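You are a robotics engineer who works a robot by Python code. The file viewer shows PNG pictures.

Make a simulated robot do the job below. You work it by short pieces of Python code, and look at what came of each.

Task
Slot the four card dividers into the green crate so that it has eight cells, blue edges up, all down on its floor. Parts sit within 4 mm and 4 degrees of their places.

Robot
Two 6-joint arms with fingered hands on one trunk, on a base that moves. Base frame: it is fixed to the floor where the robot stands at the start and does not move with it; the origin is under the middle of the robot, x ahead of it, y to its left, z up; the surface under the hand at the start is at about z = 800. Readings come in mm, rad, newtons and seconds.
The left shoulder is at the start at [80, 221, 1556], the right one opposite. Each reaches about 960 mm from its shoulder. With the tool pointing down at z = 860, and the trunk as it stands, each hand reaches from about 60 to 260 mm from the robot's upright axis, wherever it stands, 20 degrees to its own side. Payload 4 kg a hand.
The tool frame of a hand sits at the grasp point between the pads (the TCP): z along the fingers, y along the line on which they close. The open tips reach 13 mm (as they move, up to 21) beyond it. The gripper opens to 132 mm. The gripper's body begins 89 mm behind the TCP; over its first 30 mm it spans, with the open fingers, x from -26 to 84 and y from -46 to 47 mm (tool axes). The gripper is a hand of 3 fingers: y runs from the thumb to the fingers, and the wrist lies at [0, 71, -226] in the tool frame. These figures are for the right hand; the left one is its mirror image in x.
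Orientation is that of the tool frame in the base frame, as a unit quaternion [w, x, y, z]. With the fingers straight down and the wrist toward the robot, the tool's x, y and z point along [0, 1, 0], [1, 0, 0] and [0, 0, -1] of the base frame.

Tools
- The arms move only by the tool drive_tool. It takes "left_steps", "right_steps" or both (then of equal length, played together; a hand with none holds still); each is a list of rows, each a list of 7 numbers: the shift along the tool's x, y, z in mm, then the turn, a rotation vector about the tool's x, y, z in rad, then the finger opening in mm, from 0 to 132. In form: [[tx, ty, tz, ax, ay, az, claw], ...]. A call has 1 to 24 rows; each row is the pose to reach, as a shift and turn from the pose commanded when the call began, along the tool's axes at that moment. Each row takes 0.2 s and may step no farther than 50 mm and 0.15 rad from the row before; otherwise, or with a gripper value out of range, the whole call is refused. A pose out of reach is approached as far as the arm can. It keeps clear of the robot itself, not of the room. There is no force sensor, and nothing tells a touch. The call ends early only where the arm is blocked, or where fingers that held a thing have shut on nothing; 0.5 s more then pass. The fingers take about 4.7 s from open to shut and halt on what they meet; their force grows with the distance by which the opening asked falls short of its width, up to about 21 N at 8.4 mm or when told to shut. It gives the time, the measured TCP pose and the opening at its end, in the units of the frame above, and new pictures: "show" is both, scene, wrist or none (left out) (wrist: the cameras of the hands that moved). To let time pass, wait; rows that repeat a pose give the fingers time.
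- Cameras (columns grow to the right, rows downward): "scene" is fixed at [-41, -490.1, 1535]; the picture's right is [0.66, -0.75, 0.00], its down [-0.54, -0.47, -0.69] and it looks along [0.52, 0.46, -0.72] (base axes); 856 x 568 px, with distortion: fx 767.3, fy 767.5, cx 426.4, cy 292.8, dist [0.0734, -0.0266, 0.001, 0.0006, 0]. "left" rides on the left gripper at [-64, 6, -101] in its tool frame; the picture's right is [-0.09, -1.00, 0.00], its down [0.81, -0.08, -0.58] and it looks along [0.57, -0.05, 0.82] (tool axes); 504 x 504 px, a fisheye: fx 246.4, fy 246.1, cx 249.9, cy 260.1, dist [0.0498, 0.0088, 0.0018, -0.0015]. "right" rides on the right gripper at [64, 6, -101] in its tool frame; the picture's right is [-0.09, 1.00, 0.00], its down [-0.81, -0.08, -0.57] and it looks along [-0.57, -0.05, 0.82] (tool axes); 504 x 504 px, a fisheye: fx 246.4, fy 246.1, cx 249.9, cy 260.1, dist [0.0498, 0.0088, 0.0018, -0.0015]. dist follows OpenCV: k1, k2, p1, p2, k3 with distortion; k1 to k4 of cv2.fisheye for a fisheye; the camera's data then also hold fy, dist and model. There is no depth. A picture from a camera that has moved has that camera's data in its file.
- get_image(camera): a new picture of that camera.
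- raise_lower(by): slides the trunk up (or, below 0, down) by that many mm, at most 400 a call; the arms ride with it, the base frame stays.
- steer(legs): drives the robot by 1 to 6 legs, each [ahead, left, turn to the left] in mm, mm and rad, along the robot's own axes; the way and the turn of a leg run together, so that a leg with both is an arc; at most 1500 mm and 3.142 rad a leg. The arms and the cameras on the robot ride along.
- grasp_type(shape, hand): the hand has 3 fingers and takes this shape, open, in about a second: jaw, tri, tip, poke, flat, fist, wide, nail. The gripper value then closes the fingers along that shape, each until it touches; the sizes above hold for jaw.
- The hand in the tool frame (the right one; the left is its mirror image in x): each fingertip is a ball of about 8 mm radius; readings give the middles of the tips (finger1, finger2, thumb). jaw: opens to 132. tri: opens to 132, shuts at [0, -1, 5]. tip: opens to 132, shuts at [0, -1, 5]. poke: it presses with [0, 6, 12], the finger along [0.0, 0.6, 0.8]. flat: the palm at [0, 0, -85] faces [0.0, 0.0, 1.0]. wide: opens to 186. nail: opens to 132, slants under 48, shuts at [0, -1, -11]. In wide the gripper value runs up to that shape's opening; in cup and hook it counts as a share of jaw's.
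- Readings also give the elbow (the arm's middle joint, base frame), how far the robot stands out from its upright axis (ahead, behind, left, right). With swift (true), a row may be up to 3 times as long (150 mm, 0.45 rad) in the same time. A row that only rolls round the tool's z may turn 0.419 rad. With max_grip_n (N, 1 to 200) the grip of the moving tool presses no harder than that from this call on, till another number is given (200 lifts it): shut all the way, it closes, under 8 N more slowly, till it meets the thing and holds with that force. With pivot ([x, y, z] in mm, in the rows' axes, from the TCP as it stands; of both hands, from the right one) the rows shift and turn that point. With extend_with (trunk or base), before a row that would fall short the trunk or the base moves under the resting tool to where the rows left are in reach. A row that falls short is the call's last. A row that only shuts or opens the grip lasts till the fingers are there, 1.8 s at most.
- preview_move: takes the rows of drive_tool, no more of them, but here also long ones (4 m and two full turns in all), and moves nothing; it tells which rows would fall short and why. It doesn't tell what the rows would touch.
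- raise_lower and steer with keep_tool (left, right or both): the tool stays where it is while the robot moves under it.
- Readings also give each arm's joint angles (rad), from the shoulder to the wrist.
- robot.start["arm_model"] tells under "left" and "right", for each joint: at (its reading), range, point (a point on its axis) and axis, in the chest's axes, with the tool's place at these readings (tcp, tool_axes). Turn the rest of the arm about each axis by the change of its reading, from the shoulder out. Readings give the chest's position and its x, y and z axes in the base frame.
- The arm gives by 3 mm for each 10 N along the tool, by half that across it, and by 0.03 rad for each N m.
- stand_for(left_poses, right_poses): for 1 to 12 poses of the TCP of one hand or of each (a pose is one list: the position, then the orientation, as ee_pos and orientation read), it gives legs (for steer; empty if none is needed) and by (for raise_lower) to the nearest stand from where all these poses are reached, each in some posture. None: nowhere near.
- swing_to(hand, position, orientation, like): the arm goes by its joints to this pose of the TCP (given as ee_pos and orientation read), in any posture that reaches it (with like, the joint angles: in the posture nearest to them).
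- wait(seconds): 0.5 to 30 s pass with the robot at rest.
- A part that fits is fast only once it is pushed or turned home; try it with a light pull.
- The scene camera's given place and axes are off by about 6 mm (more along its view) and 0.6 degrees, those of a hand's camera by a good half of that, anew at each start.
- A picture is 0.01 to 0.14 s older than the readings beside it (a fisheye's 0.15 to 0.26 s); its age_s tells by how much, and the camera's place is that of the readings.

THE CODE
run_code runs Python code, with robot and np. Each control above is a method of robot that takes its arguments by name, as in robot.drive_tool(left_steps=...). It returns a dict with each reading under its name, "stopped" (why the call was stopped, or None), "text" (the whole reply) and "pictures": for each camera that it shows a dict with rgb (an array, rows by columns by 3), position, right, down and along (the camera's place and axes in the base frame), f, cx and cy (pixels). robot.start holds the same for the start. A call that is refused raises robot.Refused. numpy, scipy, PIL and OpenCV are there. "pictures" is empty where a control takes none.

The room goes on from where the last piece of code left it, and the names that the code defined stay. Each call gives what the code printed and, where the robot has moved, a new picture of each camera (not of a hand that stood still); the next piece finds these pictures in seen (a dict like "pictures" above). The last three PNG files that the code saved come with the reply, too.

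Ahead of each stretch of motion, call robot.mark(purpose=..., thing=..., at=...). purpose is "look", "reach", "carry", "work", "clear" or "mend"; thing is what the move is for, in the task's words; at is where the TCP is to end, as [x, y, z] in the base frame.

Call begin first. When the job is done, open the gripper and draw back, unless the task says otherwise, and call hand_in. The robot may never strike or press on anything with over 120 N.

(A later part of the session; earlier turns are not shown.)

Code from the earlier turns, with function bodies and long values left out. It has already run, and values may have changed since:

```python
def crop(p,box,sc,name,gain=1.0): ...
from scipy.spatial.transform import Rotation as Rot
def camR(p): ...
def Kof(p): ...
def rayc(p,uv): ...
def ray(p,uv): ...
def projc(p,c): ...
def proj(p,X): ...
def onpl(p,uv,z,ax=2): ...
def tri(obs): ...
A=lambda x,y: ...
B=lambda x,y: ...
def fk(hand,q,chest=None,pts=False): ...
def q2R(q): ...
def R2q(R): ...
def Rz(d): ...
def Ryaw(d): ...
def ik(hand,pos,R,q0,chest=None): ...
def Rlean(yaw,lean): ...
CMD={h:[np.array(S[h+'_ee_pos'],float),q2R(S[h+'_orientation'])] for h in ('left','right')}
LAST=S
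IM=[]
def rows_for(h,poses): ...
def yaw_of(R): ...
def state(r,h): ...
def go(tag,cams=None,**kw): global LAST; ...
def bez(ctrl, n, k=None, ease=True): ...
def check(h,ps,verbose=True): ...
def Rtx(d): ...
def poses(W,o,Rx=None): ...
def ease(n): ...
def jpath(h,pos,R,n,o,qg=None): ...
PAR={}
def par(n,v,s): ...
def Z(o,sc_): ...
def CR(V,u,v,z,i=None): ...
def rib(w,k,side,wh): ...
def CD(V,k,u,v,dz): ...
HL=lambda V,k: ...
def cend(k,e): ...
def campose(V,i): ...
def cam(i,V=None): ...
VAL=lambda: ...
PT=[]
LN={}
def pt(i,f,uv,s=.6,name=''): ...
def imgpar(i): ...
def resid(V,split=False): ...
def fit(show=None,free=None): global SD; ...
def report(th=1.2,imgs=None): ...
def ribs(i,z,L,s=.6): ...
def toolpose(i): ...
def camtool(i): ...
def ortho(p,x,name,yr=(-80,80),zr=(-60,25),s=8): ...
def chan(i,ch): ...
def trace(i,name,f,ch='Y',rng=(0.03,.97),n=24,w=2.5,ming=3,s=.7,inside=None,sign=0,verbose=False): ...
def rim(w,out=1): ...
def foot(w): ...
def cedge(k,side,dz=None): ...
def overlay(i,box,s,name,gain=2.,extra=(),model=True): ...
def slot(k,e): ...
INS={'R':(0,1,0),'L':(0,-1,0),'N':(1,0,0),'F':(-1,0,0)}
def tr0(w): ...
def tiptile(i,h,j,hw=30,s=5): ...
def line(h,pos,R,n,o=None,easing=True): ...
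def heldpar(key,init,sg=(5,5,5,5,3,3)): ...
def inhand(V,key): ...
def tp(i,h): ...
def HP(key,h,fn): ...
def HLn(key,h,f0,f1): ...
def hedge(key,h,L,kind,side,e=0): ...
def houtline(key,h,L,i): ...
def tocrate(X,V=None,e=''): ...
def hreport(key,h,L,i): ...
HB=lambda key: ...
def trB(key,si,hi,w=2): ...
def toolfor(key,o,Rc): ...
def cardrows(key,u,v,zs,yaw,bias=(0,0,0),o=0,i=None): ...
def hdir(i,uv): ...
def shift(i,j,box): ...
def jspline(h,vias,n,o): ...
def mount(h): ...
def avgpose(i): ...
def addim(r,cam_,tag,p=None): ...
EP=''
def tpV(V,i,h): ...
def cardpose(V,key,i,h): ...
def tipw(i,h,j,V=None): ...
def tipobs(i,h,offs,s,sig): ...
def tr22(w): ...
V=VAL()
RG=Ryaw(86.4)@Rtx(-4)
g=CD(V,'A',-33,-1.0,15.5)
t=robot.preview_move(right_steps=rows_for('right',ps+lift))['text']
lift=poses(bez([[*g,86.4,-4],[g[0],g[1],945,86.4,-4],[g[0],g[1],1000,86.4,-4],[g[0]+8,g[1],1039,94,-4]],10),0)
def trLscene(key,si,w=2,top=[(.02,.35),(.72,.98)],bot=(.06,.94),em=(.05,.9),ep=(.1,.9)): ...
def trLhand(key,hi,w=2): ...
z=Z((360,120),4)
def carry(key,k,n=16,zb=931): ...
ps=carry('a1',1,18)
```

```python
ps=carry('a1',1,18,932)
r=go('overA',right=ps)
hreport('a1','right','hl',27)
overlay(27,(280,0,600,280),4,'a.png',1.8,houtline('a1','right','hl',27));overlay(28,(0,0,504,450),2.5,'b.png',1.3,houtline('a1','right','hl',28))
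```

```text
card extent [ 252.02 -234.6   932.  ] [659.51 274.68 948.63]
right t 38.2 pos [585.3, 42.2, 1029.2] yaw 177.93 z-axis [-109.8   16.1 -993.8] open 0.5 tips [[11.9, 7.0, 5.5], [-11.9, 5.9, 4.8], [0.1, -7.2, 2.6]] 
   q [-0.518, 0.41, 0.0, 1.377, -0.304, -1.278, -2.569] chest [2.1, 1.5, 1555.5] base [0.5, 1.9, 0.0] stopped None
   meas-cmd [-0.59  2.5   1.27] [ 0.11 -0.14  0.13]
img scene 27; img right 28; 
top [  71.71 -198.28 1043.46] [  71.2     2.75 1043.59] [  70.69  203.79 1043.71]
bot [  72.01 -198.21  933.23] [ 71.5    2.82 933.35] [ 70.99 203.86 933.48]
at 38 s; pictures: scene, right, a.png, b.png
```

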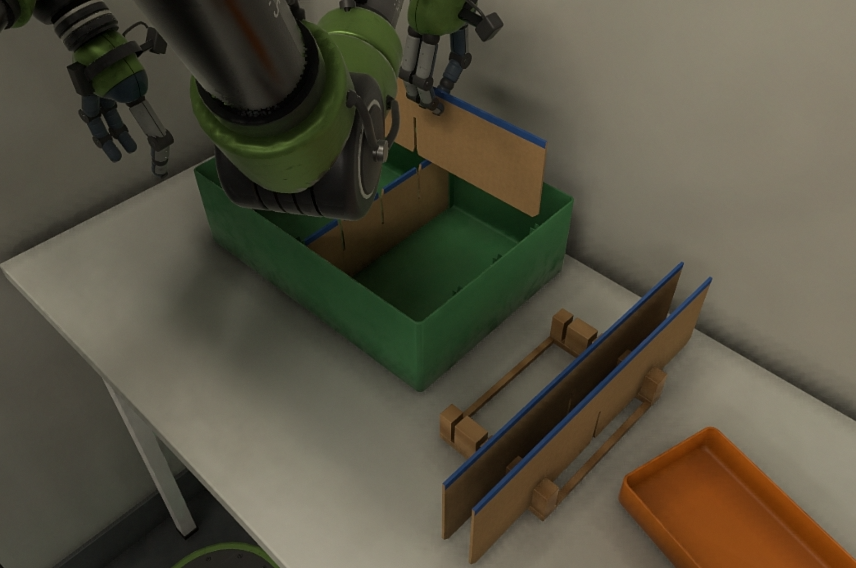

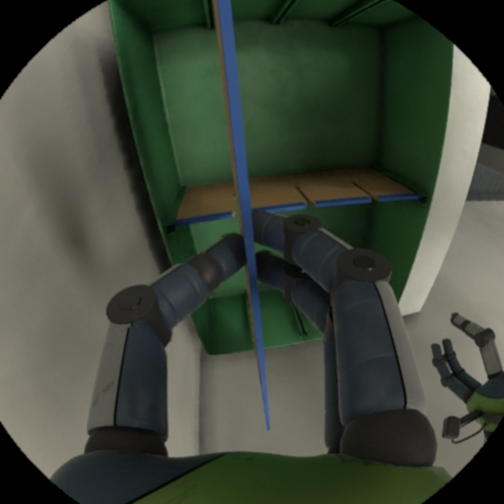

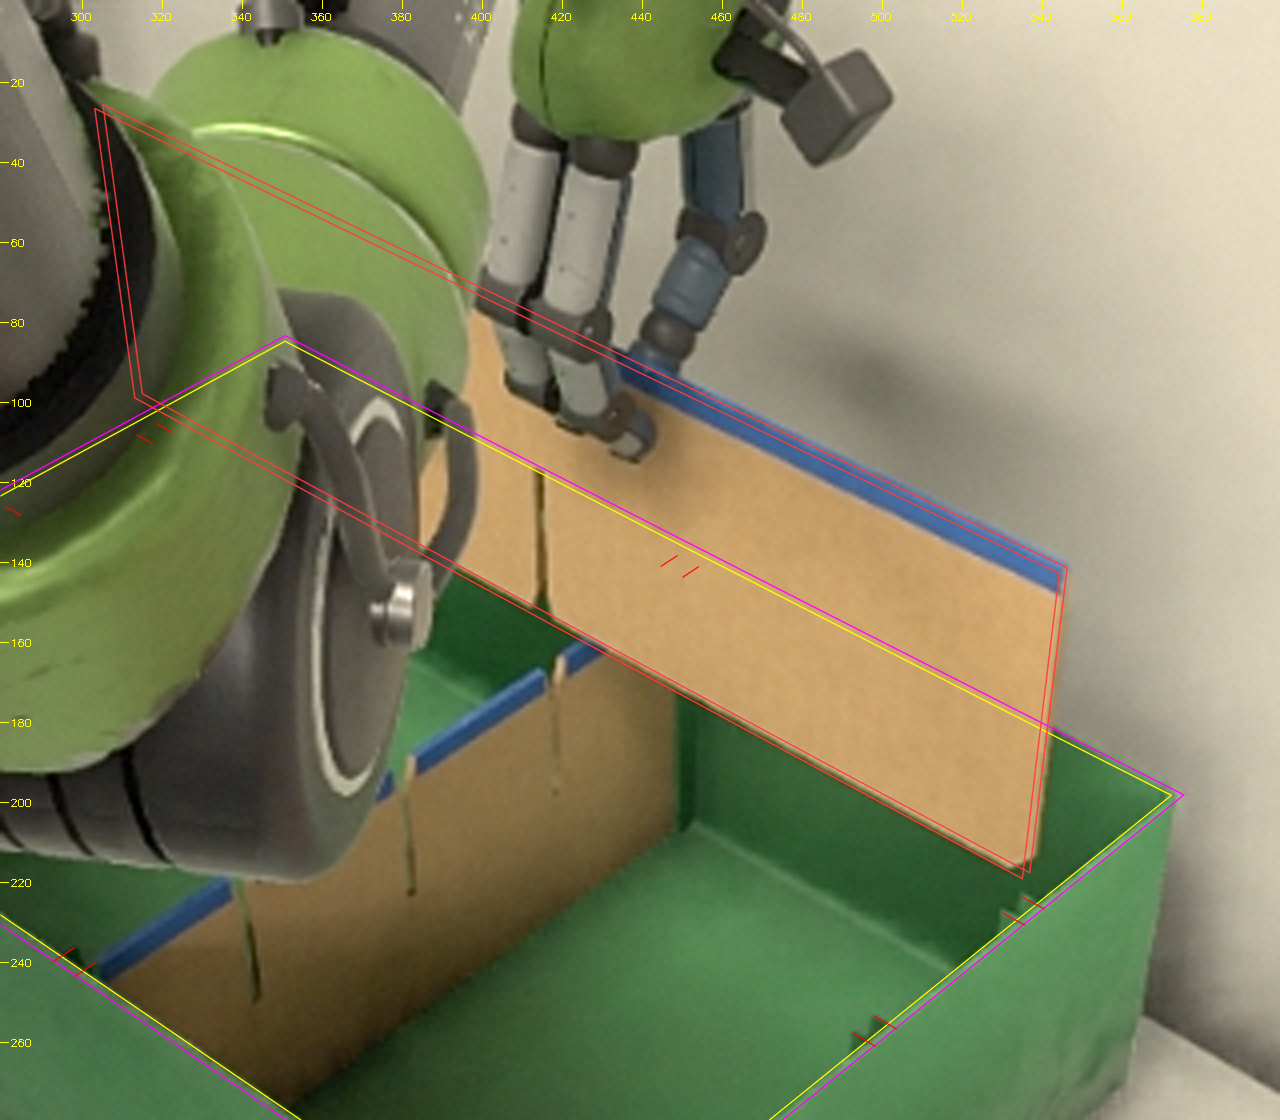

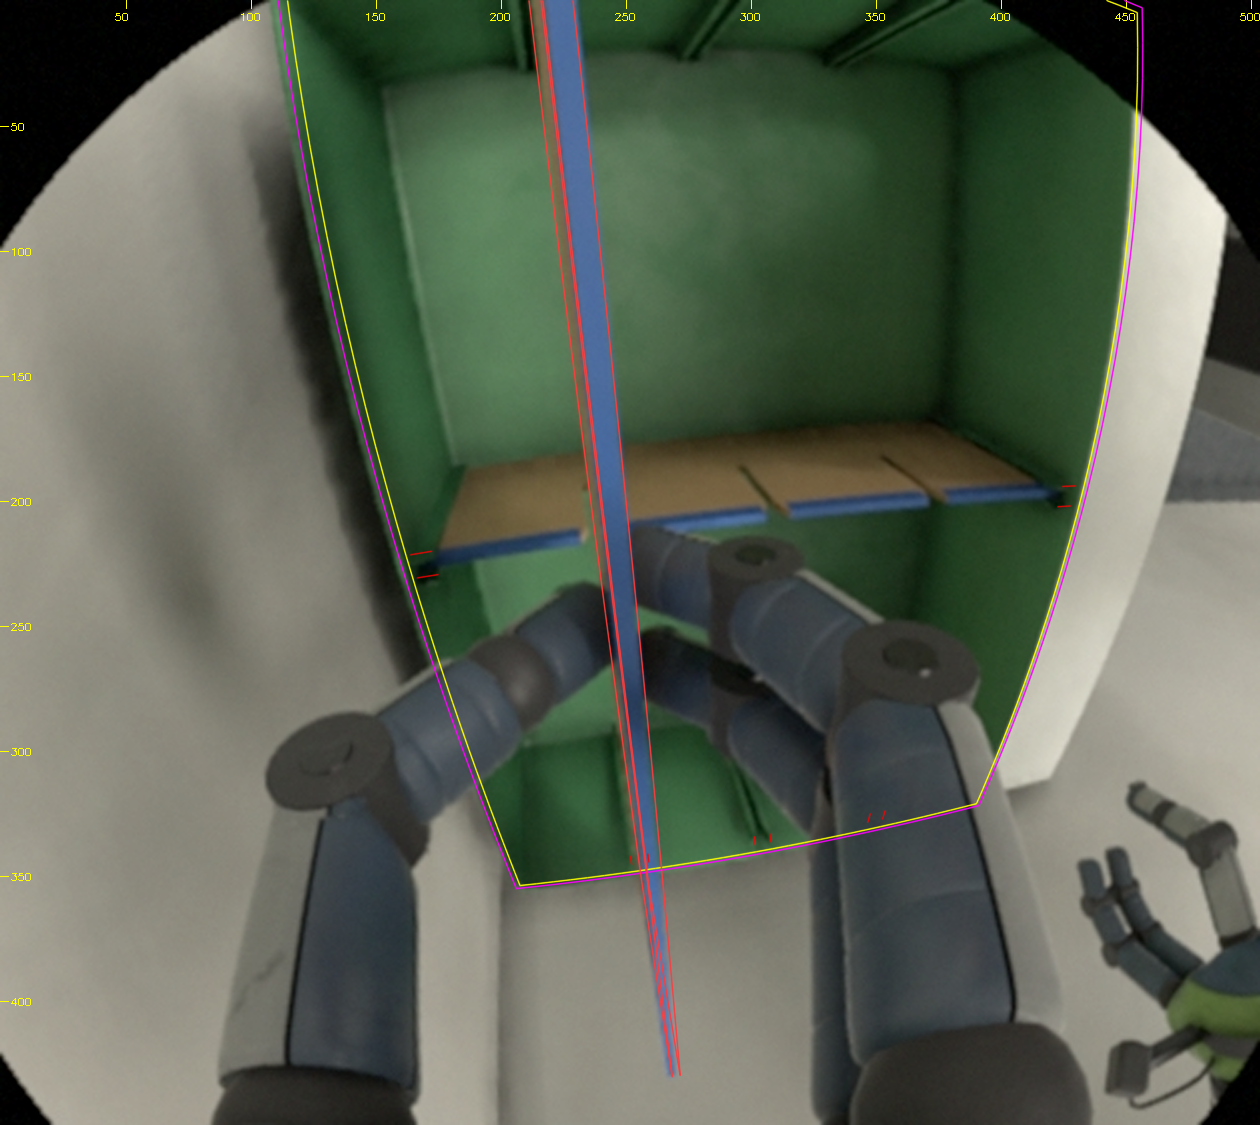

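```python
def newkey(new,old,sg=(.4,.4,.4,1,.2,.2)): heldpar(new,[PAR[f'H{old}_{j}'][0] for j in range(6)],sg)
def trcrate(i,w=3,N=(.15,.7),F=(.03,.25),L=[(.45,.68),(.8,.97)]):
    trace(i,'rimN',rim('N'),'R',N,w=w,inside=INS['N'],sign=-1);trace(i,'rimF',rim('F'),'R',F,w=w,inside=INS['F'],sign=-1);trace(i,'rimL',rim('L'),'R',L,w=w,inside=INS['L'],sign=-1)
newkey('a2','a1')
trLscene('a2',27,2.5,top=(.02,.3),bot=[(.03,.3),(.53,.6)],em=None,ep=None);trLhand('a2',28)
def trend(key,si,rng=(.1,.9),w=2.5): trace(si,'hend-',hedge(key,'right','hl','end',-1,-1),'blue',rng,w=w,inside=(-1,1,0),sign=-1)
trend('a2',27);trcrate(28,4)
LN.pop((28,'hbot'),None);trace(28,'hbot',hedge('a2','right','hl','bot',-1),'green',[(.02,.4)],w=2,inside=(-1,0,0),sign=-1)
pt(28,HP('a2','right',lambda V:(V['hl'],0,0)),Z((0,0),2.5)(673,1077),.7,'h+')
ribs(28,Z((0,0),2.5),[('R',0,1,'bt',682,61),('R',0,-1,'bt',696,60),('R',-1,1,'bt',827,67),('R',1,1,'bt',517,71)])
fit(lambda n:n.startswith(('right','Ha2','c','hl','i28')));report(imgs=(27,28));hreport('a2','right','hl',27)
overlay(28,(190,280,340,380),8,'b.png',1.6,houtline('a2','right','hl',28));crop(IM[28],(190,280,340,380),8,'a.png',1.6)
```

```text
cost 242.2 n 1822 it 2
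right_t0=1.01(0.29)  right_r0=-0.12(0.08)  right_t1=-1.86(0.31)  right_r1=0.10(0.08)  right_t2=2.15(0.47)  right_r2=-0.25(0.07)  right_f=0.90(0.00)  cx=514.06(0.26)  cy=76.59(0.29)  cyaw=-2.00(0.06)  hl=201.44(0.33)  cham=7.29(0.85)  Ha2_0=-33.82(0.35)  Ha2_1=2.33(0.22)  Ha2_2=-14.04(0.32)  Ha2_3=6.23(0.13)  Ha2_4=0.68(0.12)  Ha2_5=0.05(0.09)  i28_t0=-0.06(0.33)  i28_r0=0.06(0.06)  i28_t1=0.10(0.32)  i28_r1=0.06(0.07)  i28_t2=-0.96(0.32)  i28_r2=0.08(0.07)
pt 134 28 R0-1bt [ 1.44 -0.1 ]
pt 136 28 R1+1bt [ 4.13 -0.3 ]
(27, 'htop') 24 mean -0.07 sd 0.10 | (27, 'hbot') 23 mean -0.23 sd 0.13 | (28, 'htop1') 21 mean -0.07 sd 0.21 | (28, 'htop-1') 22 mean 0.05 sd 0.09 | (27, 'hend-') 24 mean 0.22 sd 0.22 | (28, 'rimN') 24 mean -0.17 sd 0.20 | (28, 'rimF') 13 mean -0.12 sd 0.13 | (28, 'rimL') 23 mean -0.05 sd 0.48 | (28, 'hbot') 21 mean -0.13 sd 0.18 | 
top [  71.01 -199.91 1045.01] [  71.6     1.53 1044.59] [  72.19  202.96 1044.16]
bot [  70.65 -200.14  935.04] [ 71.24   1.3  934.62] [ 71.82 202.73 934.19]
at 38 s; pictures: b.png, a.png
```

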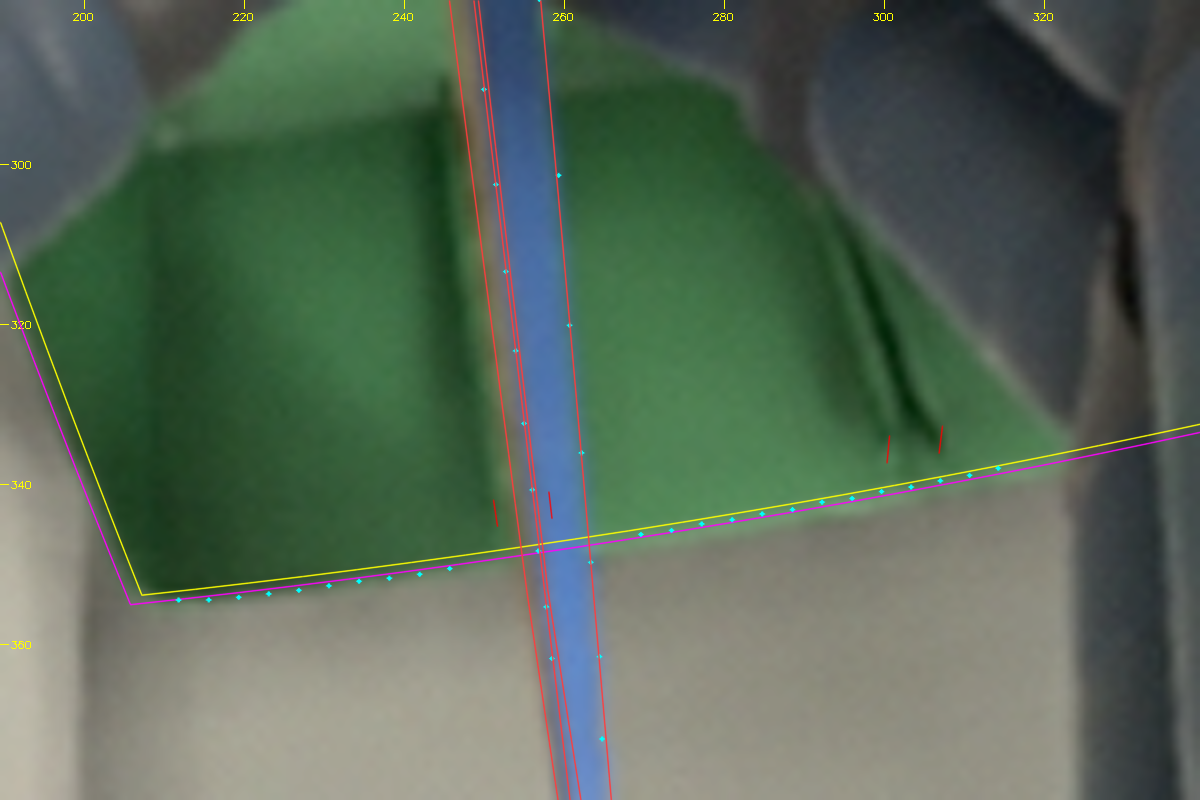

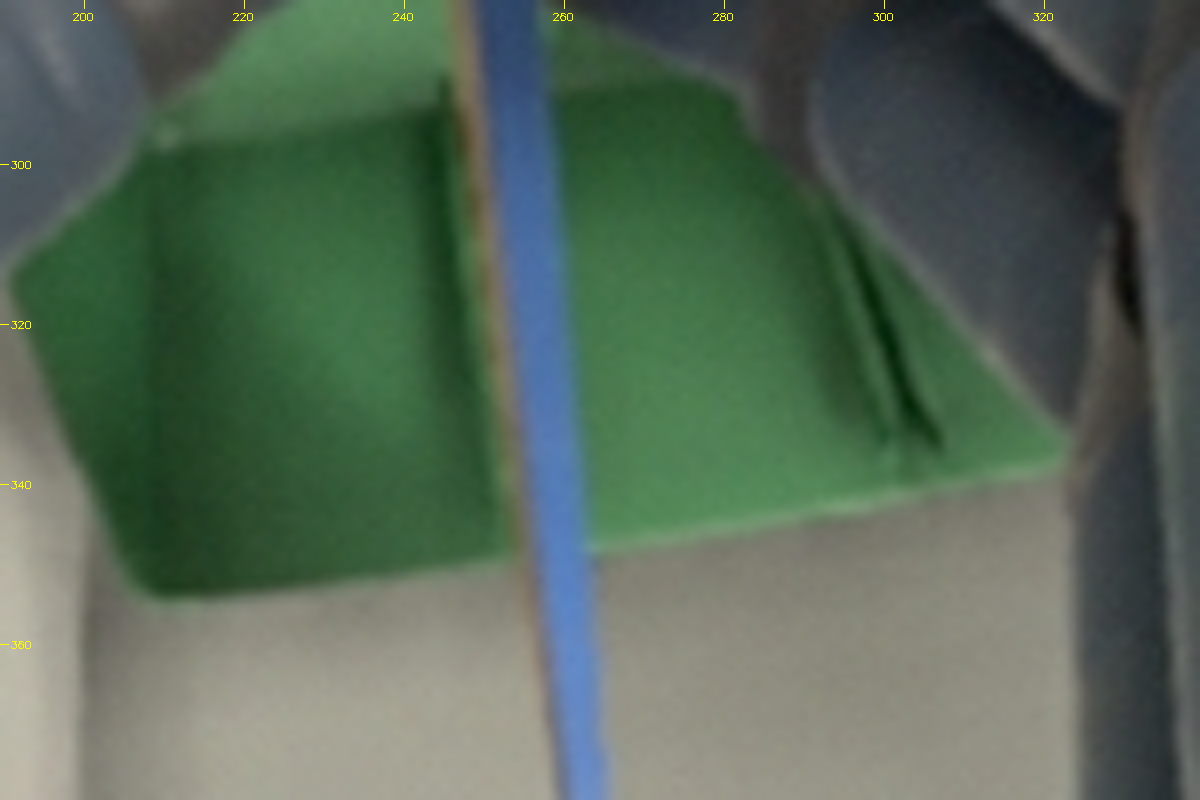

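```python
PT[:]=[o for o in PT if not(o[0]==28 and o[4] in('R1+1bt','R0-1bt'))]
def descend(key,si,k,zs,gain=1.):
    V=VAL();o,R=cardpose(V,key,si,'right');e=IM[si].get('ep','');dR=Rot.from_rotvec(gain*Rot.from_matrix(Rz(V['cyaw'+e]+90)@R.T).as_rotvec()).as_matrix();p0,Ra=CMD['right'];out=[]
    for zb in zs:
        d=CR(V,k*V['s'],0,zb+V['h'],si)-o;d[:2]*=gain
        out.append((o+d+dR@(p0-o),dR@Ra,0))
    print('correction',out[0][0][:2]-p0[:2],np.degrees(Rot.from_matrix(dR).as_rotvec()));return out
r=go('inA',right=descend('a2',27,1,[932,928,923,918,913,907,901,897]))
hreport('a2','right','hl',29)
overlay(29,(370,60,600,280),5,'a.png',1.8,houtline('a2','right','hl',29));overlay(30,(150,0,350,450),3,'b.png',1.5,houtline('a2','right','hl',30));crop(IM[30],(190,290,340,390),7,'c.png',1.6)
```

```text
correction [ 0.67 -1.51] [ 0.11 -0.19  0.17]
right t 40.2 pos [585.9, 39.7, 991.5] yaw 177.93 z-axis [-109.8   16.1 -993.8] open 0.5 tips [[11.9, 7.0, 5.5], [-11.9, 5.9, 4.8], [0.1, -7.2, 2.6]] 
   q [-0.515, 0.403, 0.0, 1.278, -0.312, -1.175, -2.538] chest [2.2, 1.4, 1555.5] base [0.5, 1.9, 0.0] stopped None
   meas-cmd [-0.67  1.51  1.25] [-0.01  0.05 -0.03]
img scene 29; img right 30; 
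top [  71.5  -201.24 1005.68] [  72.18    0.19 1005.53] [  72.85  201.63 1005.38]
bot [  71.41 -201.33  895.7 ] [ 72.09   0.11 895.56] [ 72.77 201.54 895.41]
at 40 s; pictures: scene, right, a.png, b.png, c.png
```

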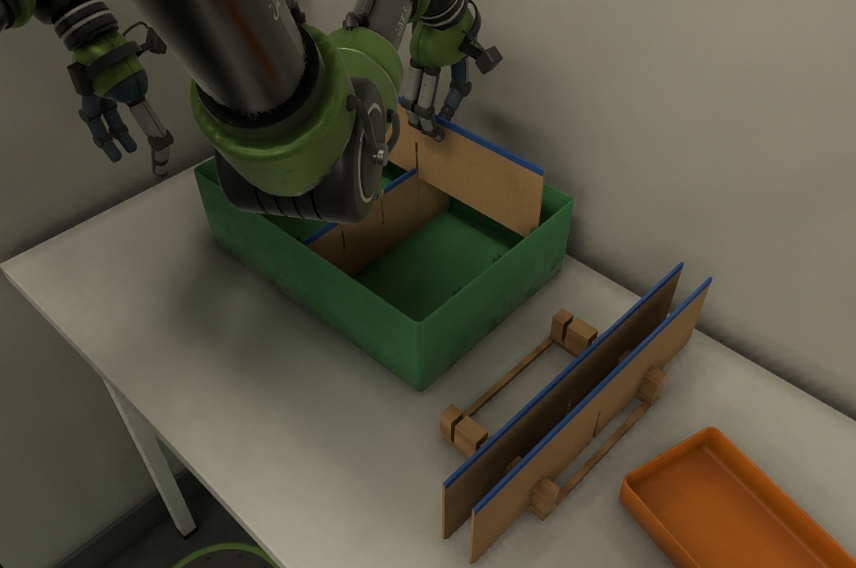

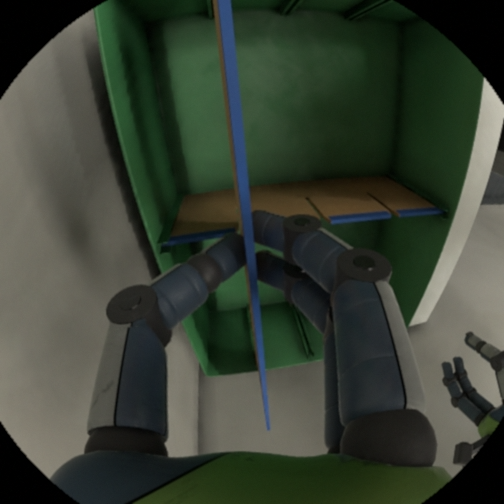

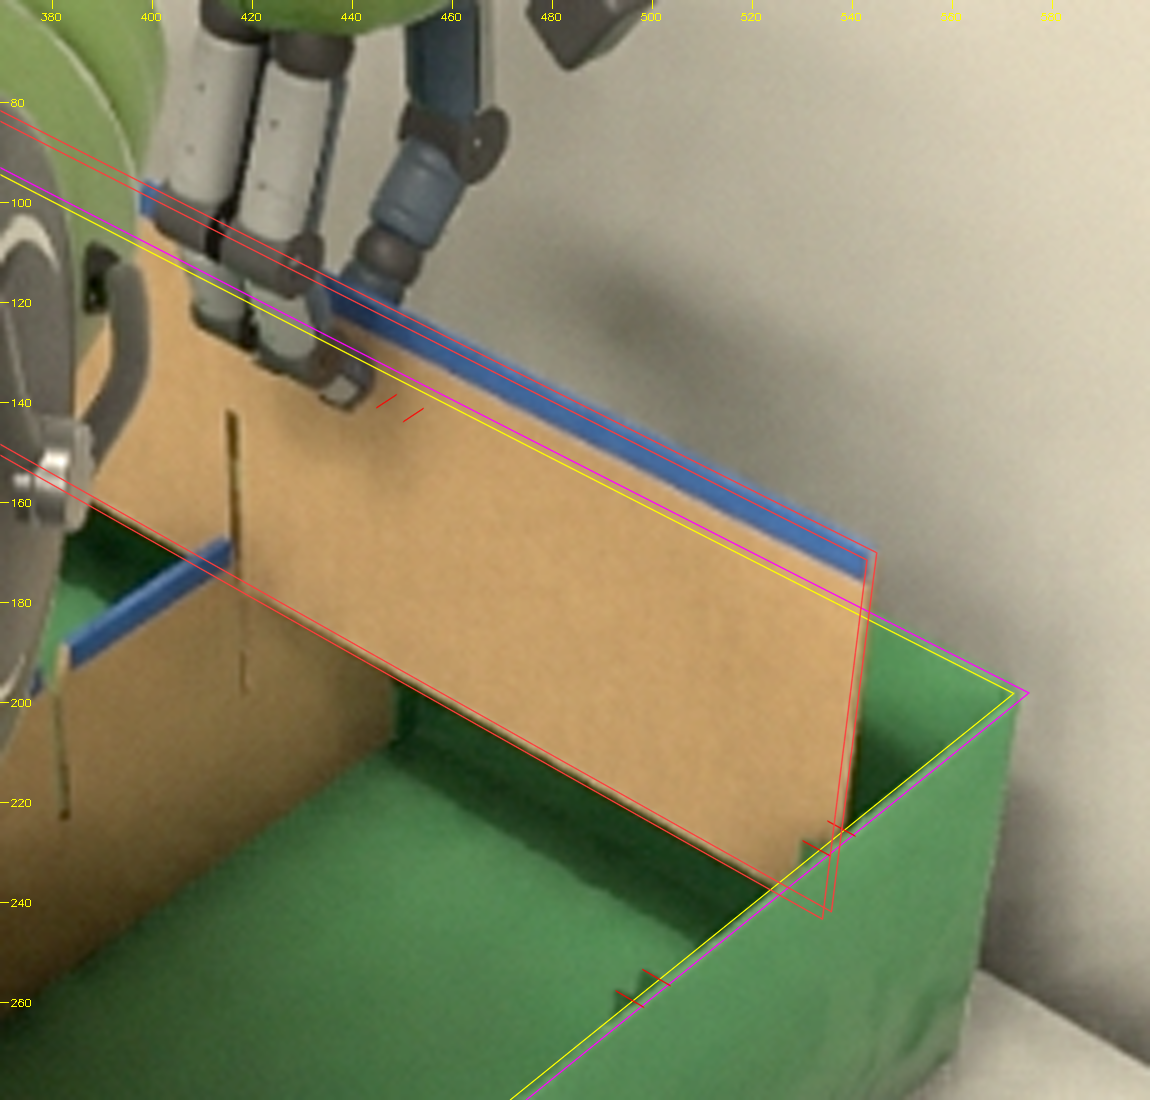

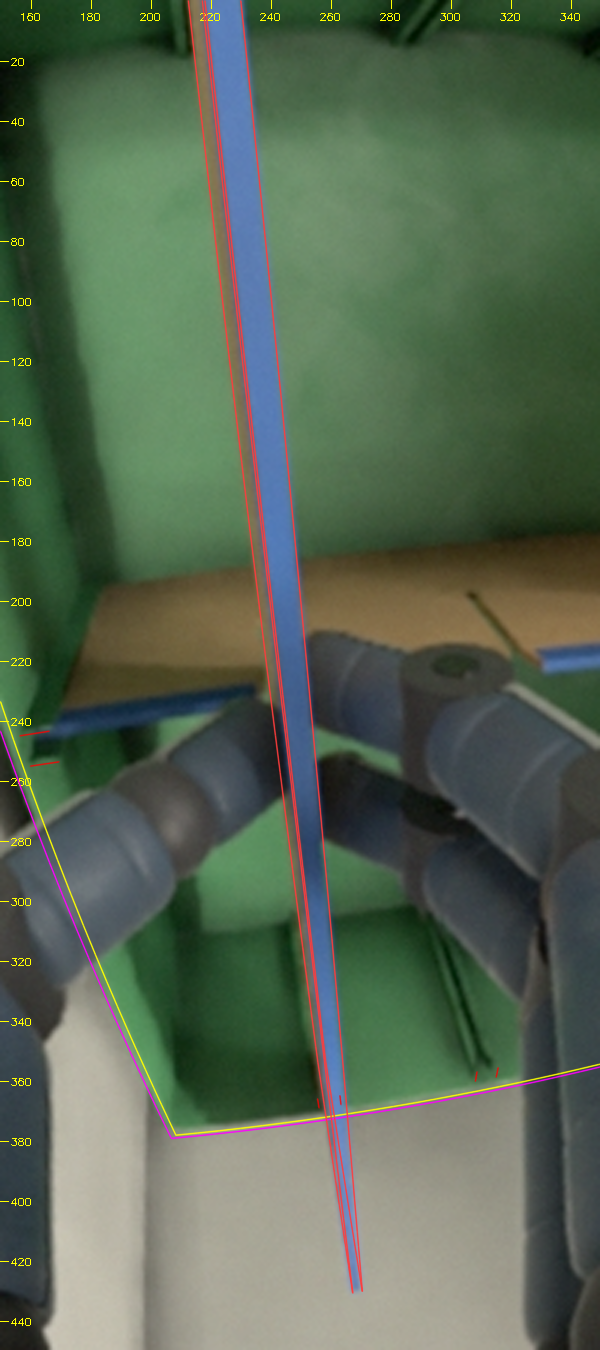

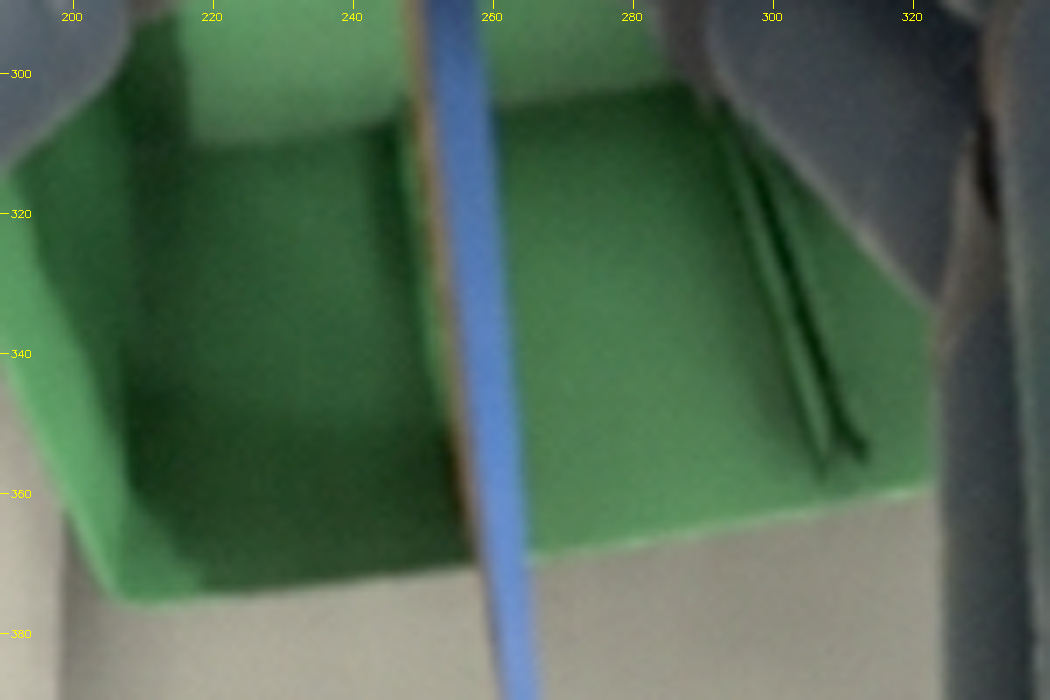

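```python
p0,Ra=CMD['right']
r=go('downA',right=line('right',p0+[0,0,802.5-897],Ra,12,0))
hreport('a2','right','hl',31)
overlay(31,(370,80,600,300),5,'a.png',1.8,houtline('a2','right','hl',31));overlay(32,(150,0,350,450),3,'b.png',1.5,houtline('a2','right','hl',32))
```

```text
right t 42.9 pos [585.6, 38.3, 898.9] yaw 177.93 z-axis [-109.8   16.1 -993.8] open 0.6 tips [[11.9, 7.0, 5.5], [-11.9, 5.9, 4.8], [0.1, -7.2, 2.6]] 
   q [-0.513, 0.456, 0.0, 0.918, -0.375, -0.887, -2.421] chest [2.3, 0.4, 1555.2] base [0.5, 1.9, 0.0] stopped None
   meas-cmd [-0.97  0.11  3.15] [-0.01  0.05 -0.03]
img scene 31; img right 32; 
top [  71.59 -201.92  912.99] [ 72.1   -0.49 913.01] [ 72.62 200.95 913.04]
bot [  71.48 -201.91  803.02] [ 72.    -0.47 803.04] [ 72.52 200.96 803.07]
at 43 s; pictures: scene, right, a.png, b.png
```

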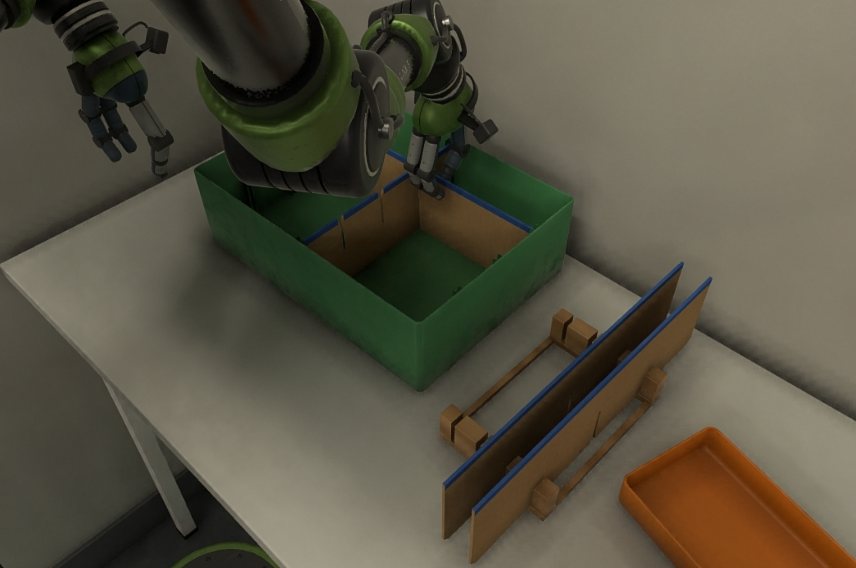

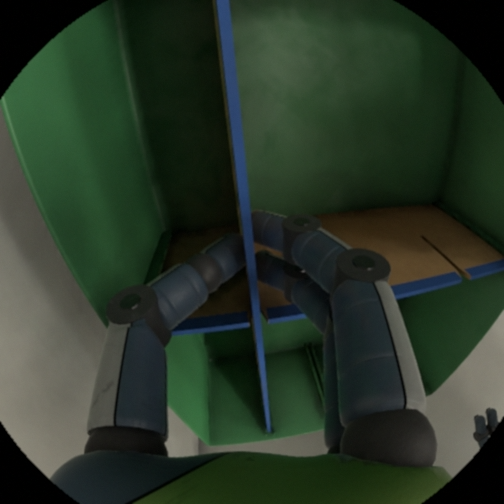

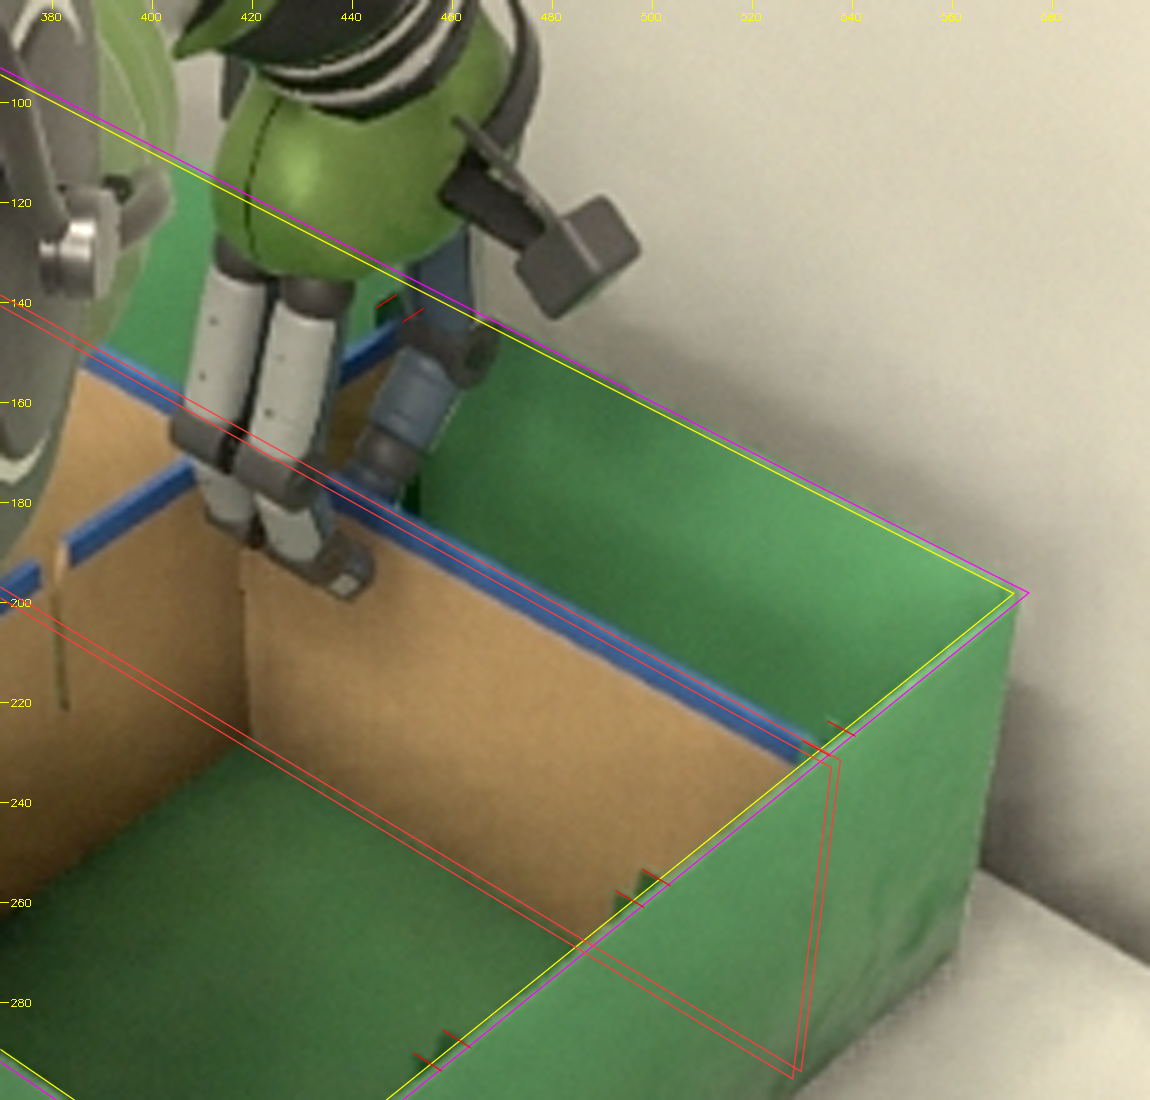

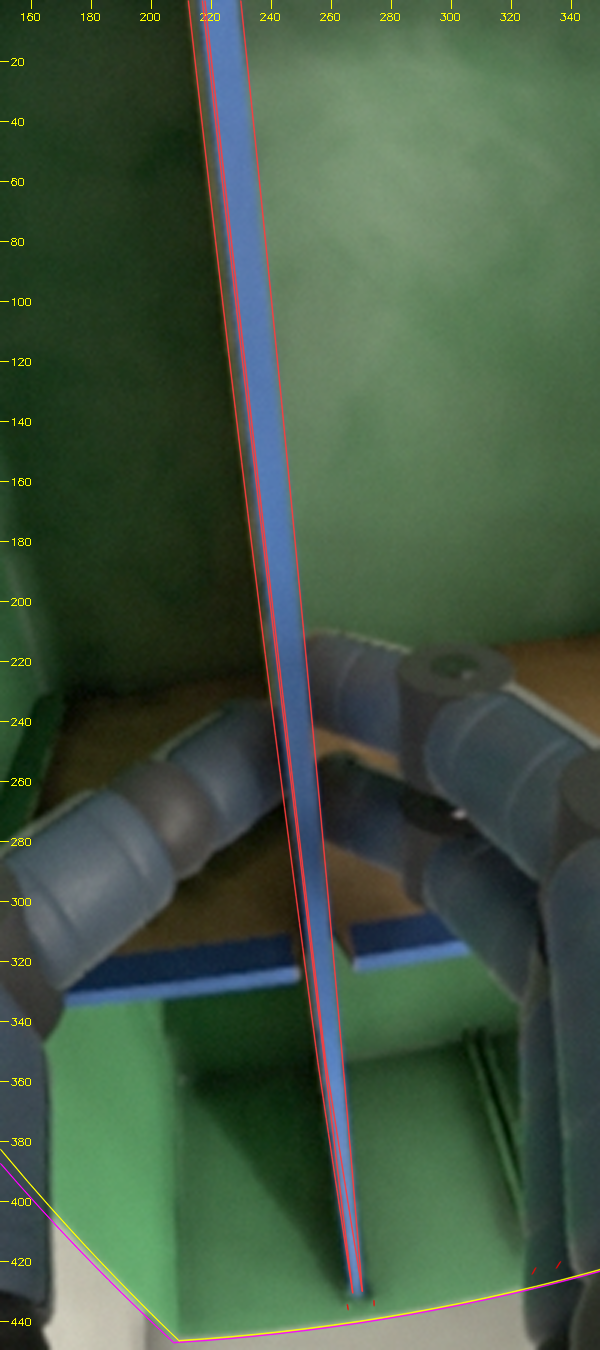

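```python
V=VAL()
def back_to(k,name,off,lean=-6,op=14):
    p,R=CMD['right'];g=CD(V,k,-33,off,0)
    y0=yaw_of(R);e=Rot.from_matrix(Ryaw(y0).T@R).as_euler('XYZ',degrees=True)
    up=p+[0,0,62]
    ps1=[(p,R,16)]*3+line('right',up,R,5,16)
    W=bez([[*up,y0,e[0],e[1]],[p[0]-20,p[1]-40,990,y0-12,-6,0],[g[0]+5,g[1]+10,995,88,lean,0],[g[0],g[1],950,86.4,lean,0]],17)
    ps2=poses(W,np.r_[[16]*8,[op]*9])
    check('right',ps1+ps2,False)
    t=robot.preview_move(right_steps=rows_for('right',ps1[2:]+ps2))['text'];print(t)
    assert t.startswith('every')
    robot.mark(purpose='clear',thing='long card divider',at=up.tolist())
    go('rel'+k,right=ps1)
    robot.mark(purpose='reach',thing=name,at=[g[0],g[1],910])
    return go('above'+k,right=ps2)
r=back_to('D','second long card divider',-1,op=13)
print(len(IM));o,R=tpV(V,len(IM)-1,'right');print(Rz(V['ryaw']).T@(o-CD(V,'D',0,0,0)))
overlay(len(IM)-1,(100,0,400,420),3,'a.png',1.3,[cedge(k,s)(V,0) for k in 'CD' for s in(-1,1)]);overlay(len(IM)-3,(0,0,504,450),2,'b.png',1.5)
```

```text
every row is in reach
right fingertips at the last pose, as now bent (base frame): [[388.0, -303.0, 947.0], [412.0, -304.0, 947.0], [399.0, -318.0, 947.0]]
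right t 46.0 pos [586.0, 41.2, 958.5] yaw 177.93 z-axis [-108.4   17.5 -994. ] open 16.2 tips [[11.8, 16.2, 4.9], [-12.5, 14.9, 4.2], [-0.2, -16.3, 4.3]] 
   q [-0.517, 0.41, 0.0, 1.169, -0.328, -1.08, -2.503] chest [3.1, 0.8, 1556.3] base [0.5, 1.9, 0.0] stopped None
   meas-cmd [-0.57  3.01  0.75] [ 0.07 -0.03 -0.04]
img scene 33; img right 34; 
right t 49.8 pos [399.8, -311.4, 950.8] yaw 86.57 z-axis [  11.   101.6 -994.8] open 12.4 tips [[11.7, 13.9, 6.3], [-11.5, 14.2, 5.0], [0.1, -15.0, 3.1]] 
   q [0.133, -0.155, 0.0, 1.848, -0.593, -1.627, -1.696] chest [0.8, 0.0, 1555.4] base [0.5, 1.9, 0.0] stopped None
   meas-cmd [-0.43  0.63  0.8 ] [-0.16 -0.27  0.14]
img scene 35; img right 36; 
37
[-34.09   0.67  31.22]
at 50 s; pictures: scene, right, a.png, b.png
```

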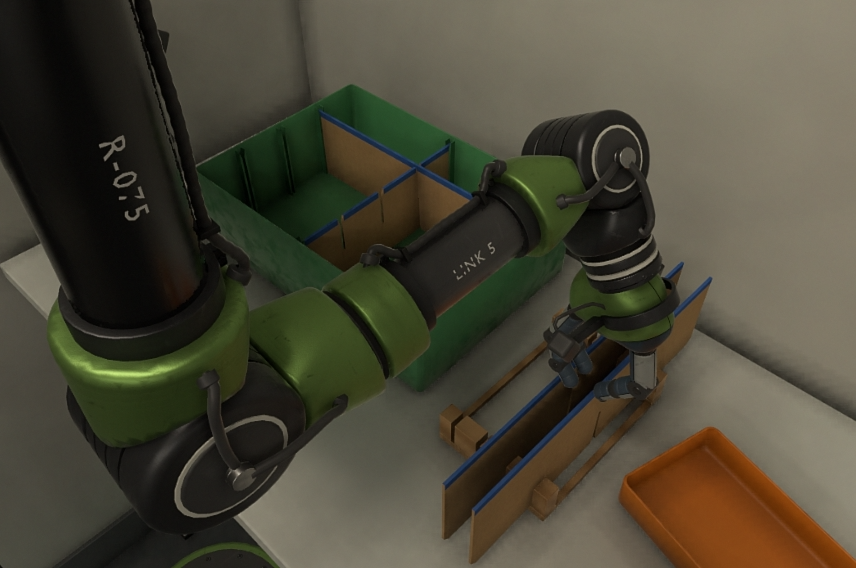

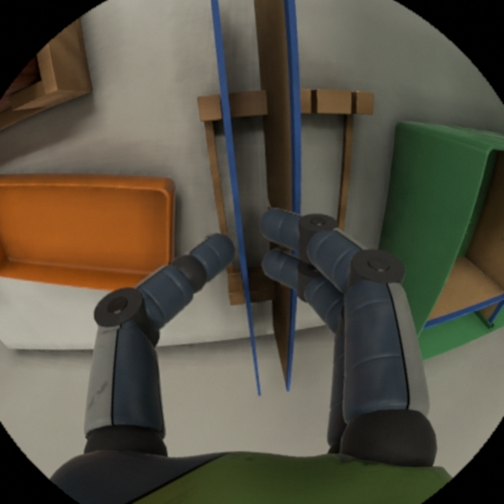

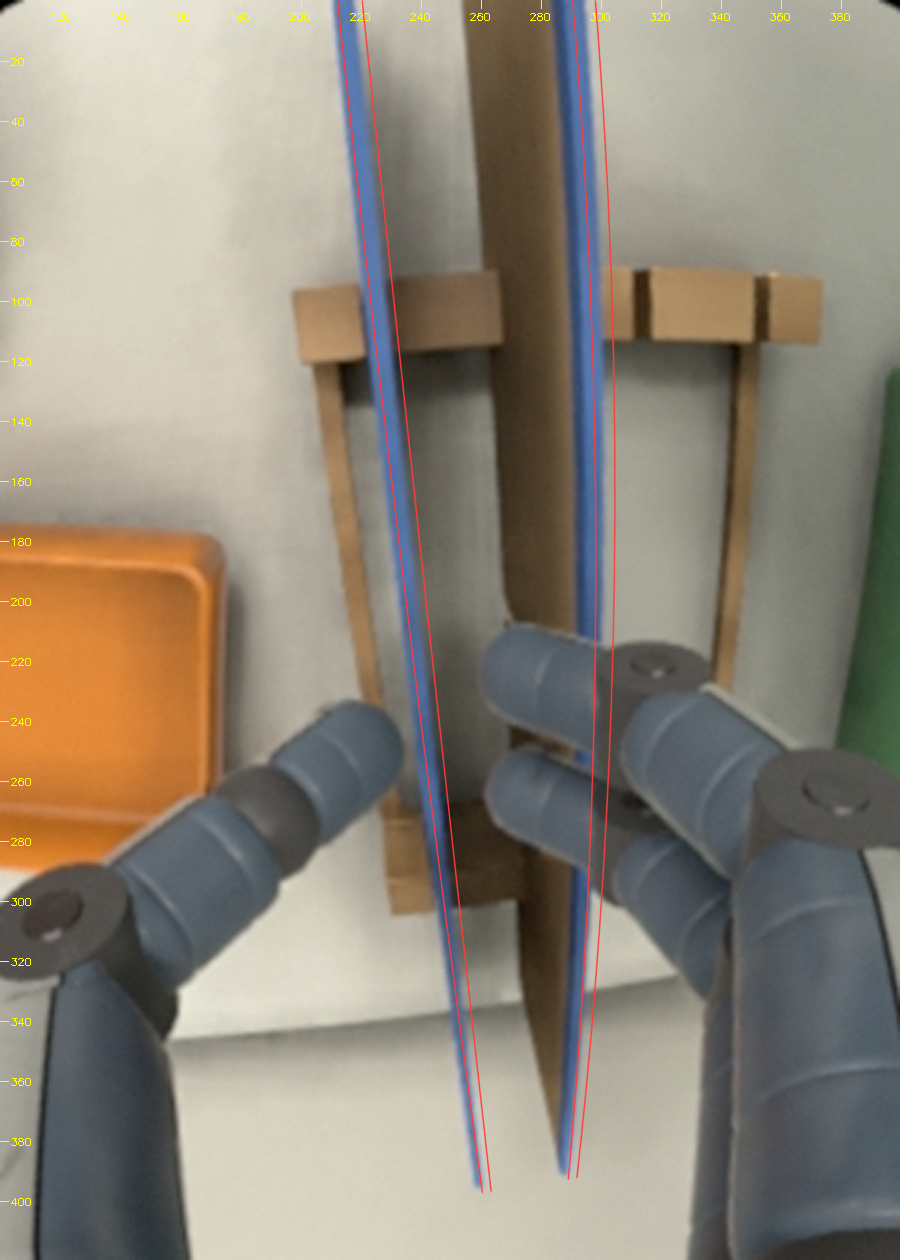

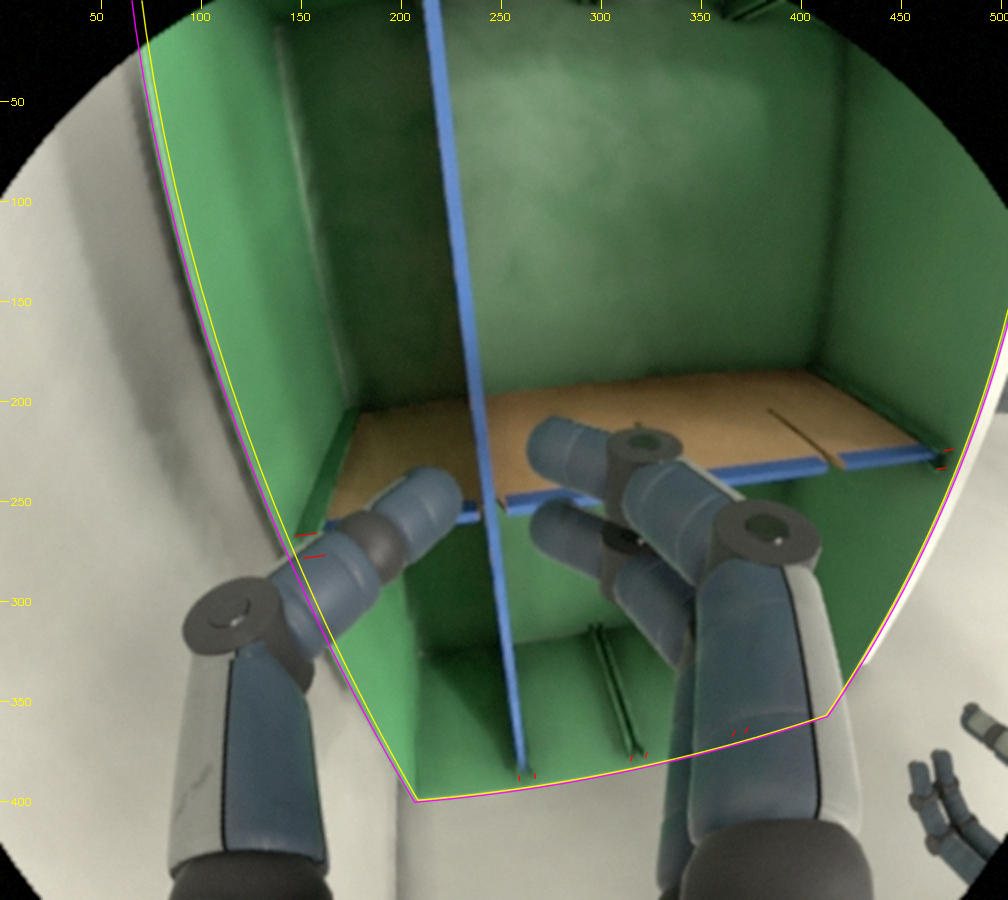

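```python
def snap(tag):
    return [addim(LAST,c,tag,robot.get_image(camera=c)['pictures'][c]) for c in('scene','right')]
si,hi=snap('aboveD2');print(si,hi,shift(36,hi,(190,60,390,190)),IM[36]['position'],IM[hi]['position'])
def rackfit(hi,ks):
    for j in range(3): par(f'i{hi}_t{j}',0,1.);par(f'i{hi}_r{j}',0,.1)
    for w in(5,2):
        for k,sd in ks: trace(hi,k+str(sd),cedge(k,sd),'blue',[(.18,.4),(.7,.97)],w=w,inside=(0,-sd,0),sign=1)
        fit(lambda n:True,lambda n:n.startswith(f'i{hi}_'))
    V=VAL();o,R=tpV(V,hi,'right');d=Rz(V['ryaw']).T@(o-CD(V,ks[0][0],0,0,0));print('tool in card frame',d,yaw_of(R)-90-V['ryaw']);return d
d=rackfit(hi,[('D',1),('D',-1),('C',1)]);report(imgs=(hi,))
print(shift(0,si,(520,470,570,525)),shift(0,si,(460,500,490,530)))
```

```text
37 38 (array([-0.  ,  0.01], dtype=float32), 1.0) [ 334.34 -310.56 1051.6 ] [ 334.34 -310.56 1051.6 ]
cost 198.1 n 1886 it 3
i38_t0=1.32(0.27)  i38_r0=-0.01(0.10)  i38_t1=0.88(0.88)  i38_r1=0.17(0.08)  i38_t2=-1.40(0.76)  i38_r2=-0.17(0.07)
cost 198.3 n 1886 it 0
i38_t0=1.32(0.27)  i38_r0=-0.01(0.10)  i38_t1=0.86(0.89)  i38_r1=0.17(0.08)  i38_t2=-1.42(0.76)  i38_r2=-0.17(0.07)
tool in card frame [-34.04   2.14  33.05] 0.45671244745057704
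(38, 'D1') 23 mean 0.03 sd 0.19 | (38, 'D-1') 22 mean -0.04 sd 0.34 | (38, 'C1') 23 mean -0.31 sd 0.15 | 
(array([-0.03, -0.03], dtype=float32), 0.996) (array([-0.02, -0.1 ], dtype=float32), 0.992)
at 50 s; pictures: none, as the robot has not moved
```

```python
V=VAL();RG=Ryaw(86.2)@Rtx(-6)
g=CMD['right'][0]+Rz(V['ryaw'])@[0.5,-3.0,0];g[2]=911.8
ps=line('right',g,RG,6,13)
ps=[(np.r_[g[:2],p[2]],R,o) for p,R,o in ps]+[(g,RG,0)]*2
r=go('gripD',right=ps)
crop(IM[-1],(130,120,380,370),4,'a.png',1.4)
```

```text
right t 52.5 pos [399.7, -314.6, 912.1] yaw 86.21 z-axis [   7.4  103.7 -994.6] open 0.8 tips [[12.4, 6.6, 5.1], [-12.1, 5.5, 4.9], [-0.2, -8.3, 2.5]] 
   q [0.141, -0.147, 0.0, 1.73, -0.593, -1.536, -1.637] chest [0.9, -0.1, 1555.4] base [0.5, 1.9, 0.0] stopped None
   meas-cmd [-0.84  0.45  0.3 ] [-0.04 -0.03  0.01]
img scene 39; img right 40;
at 53 s; pictures: scene, right, a.png
```

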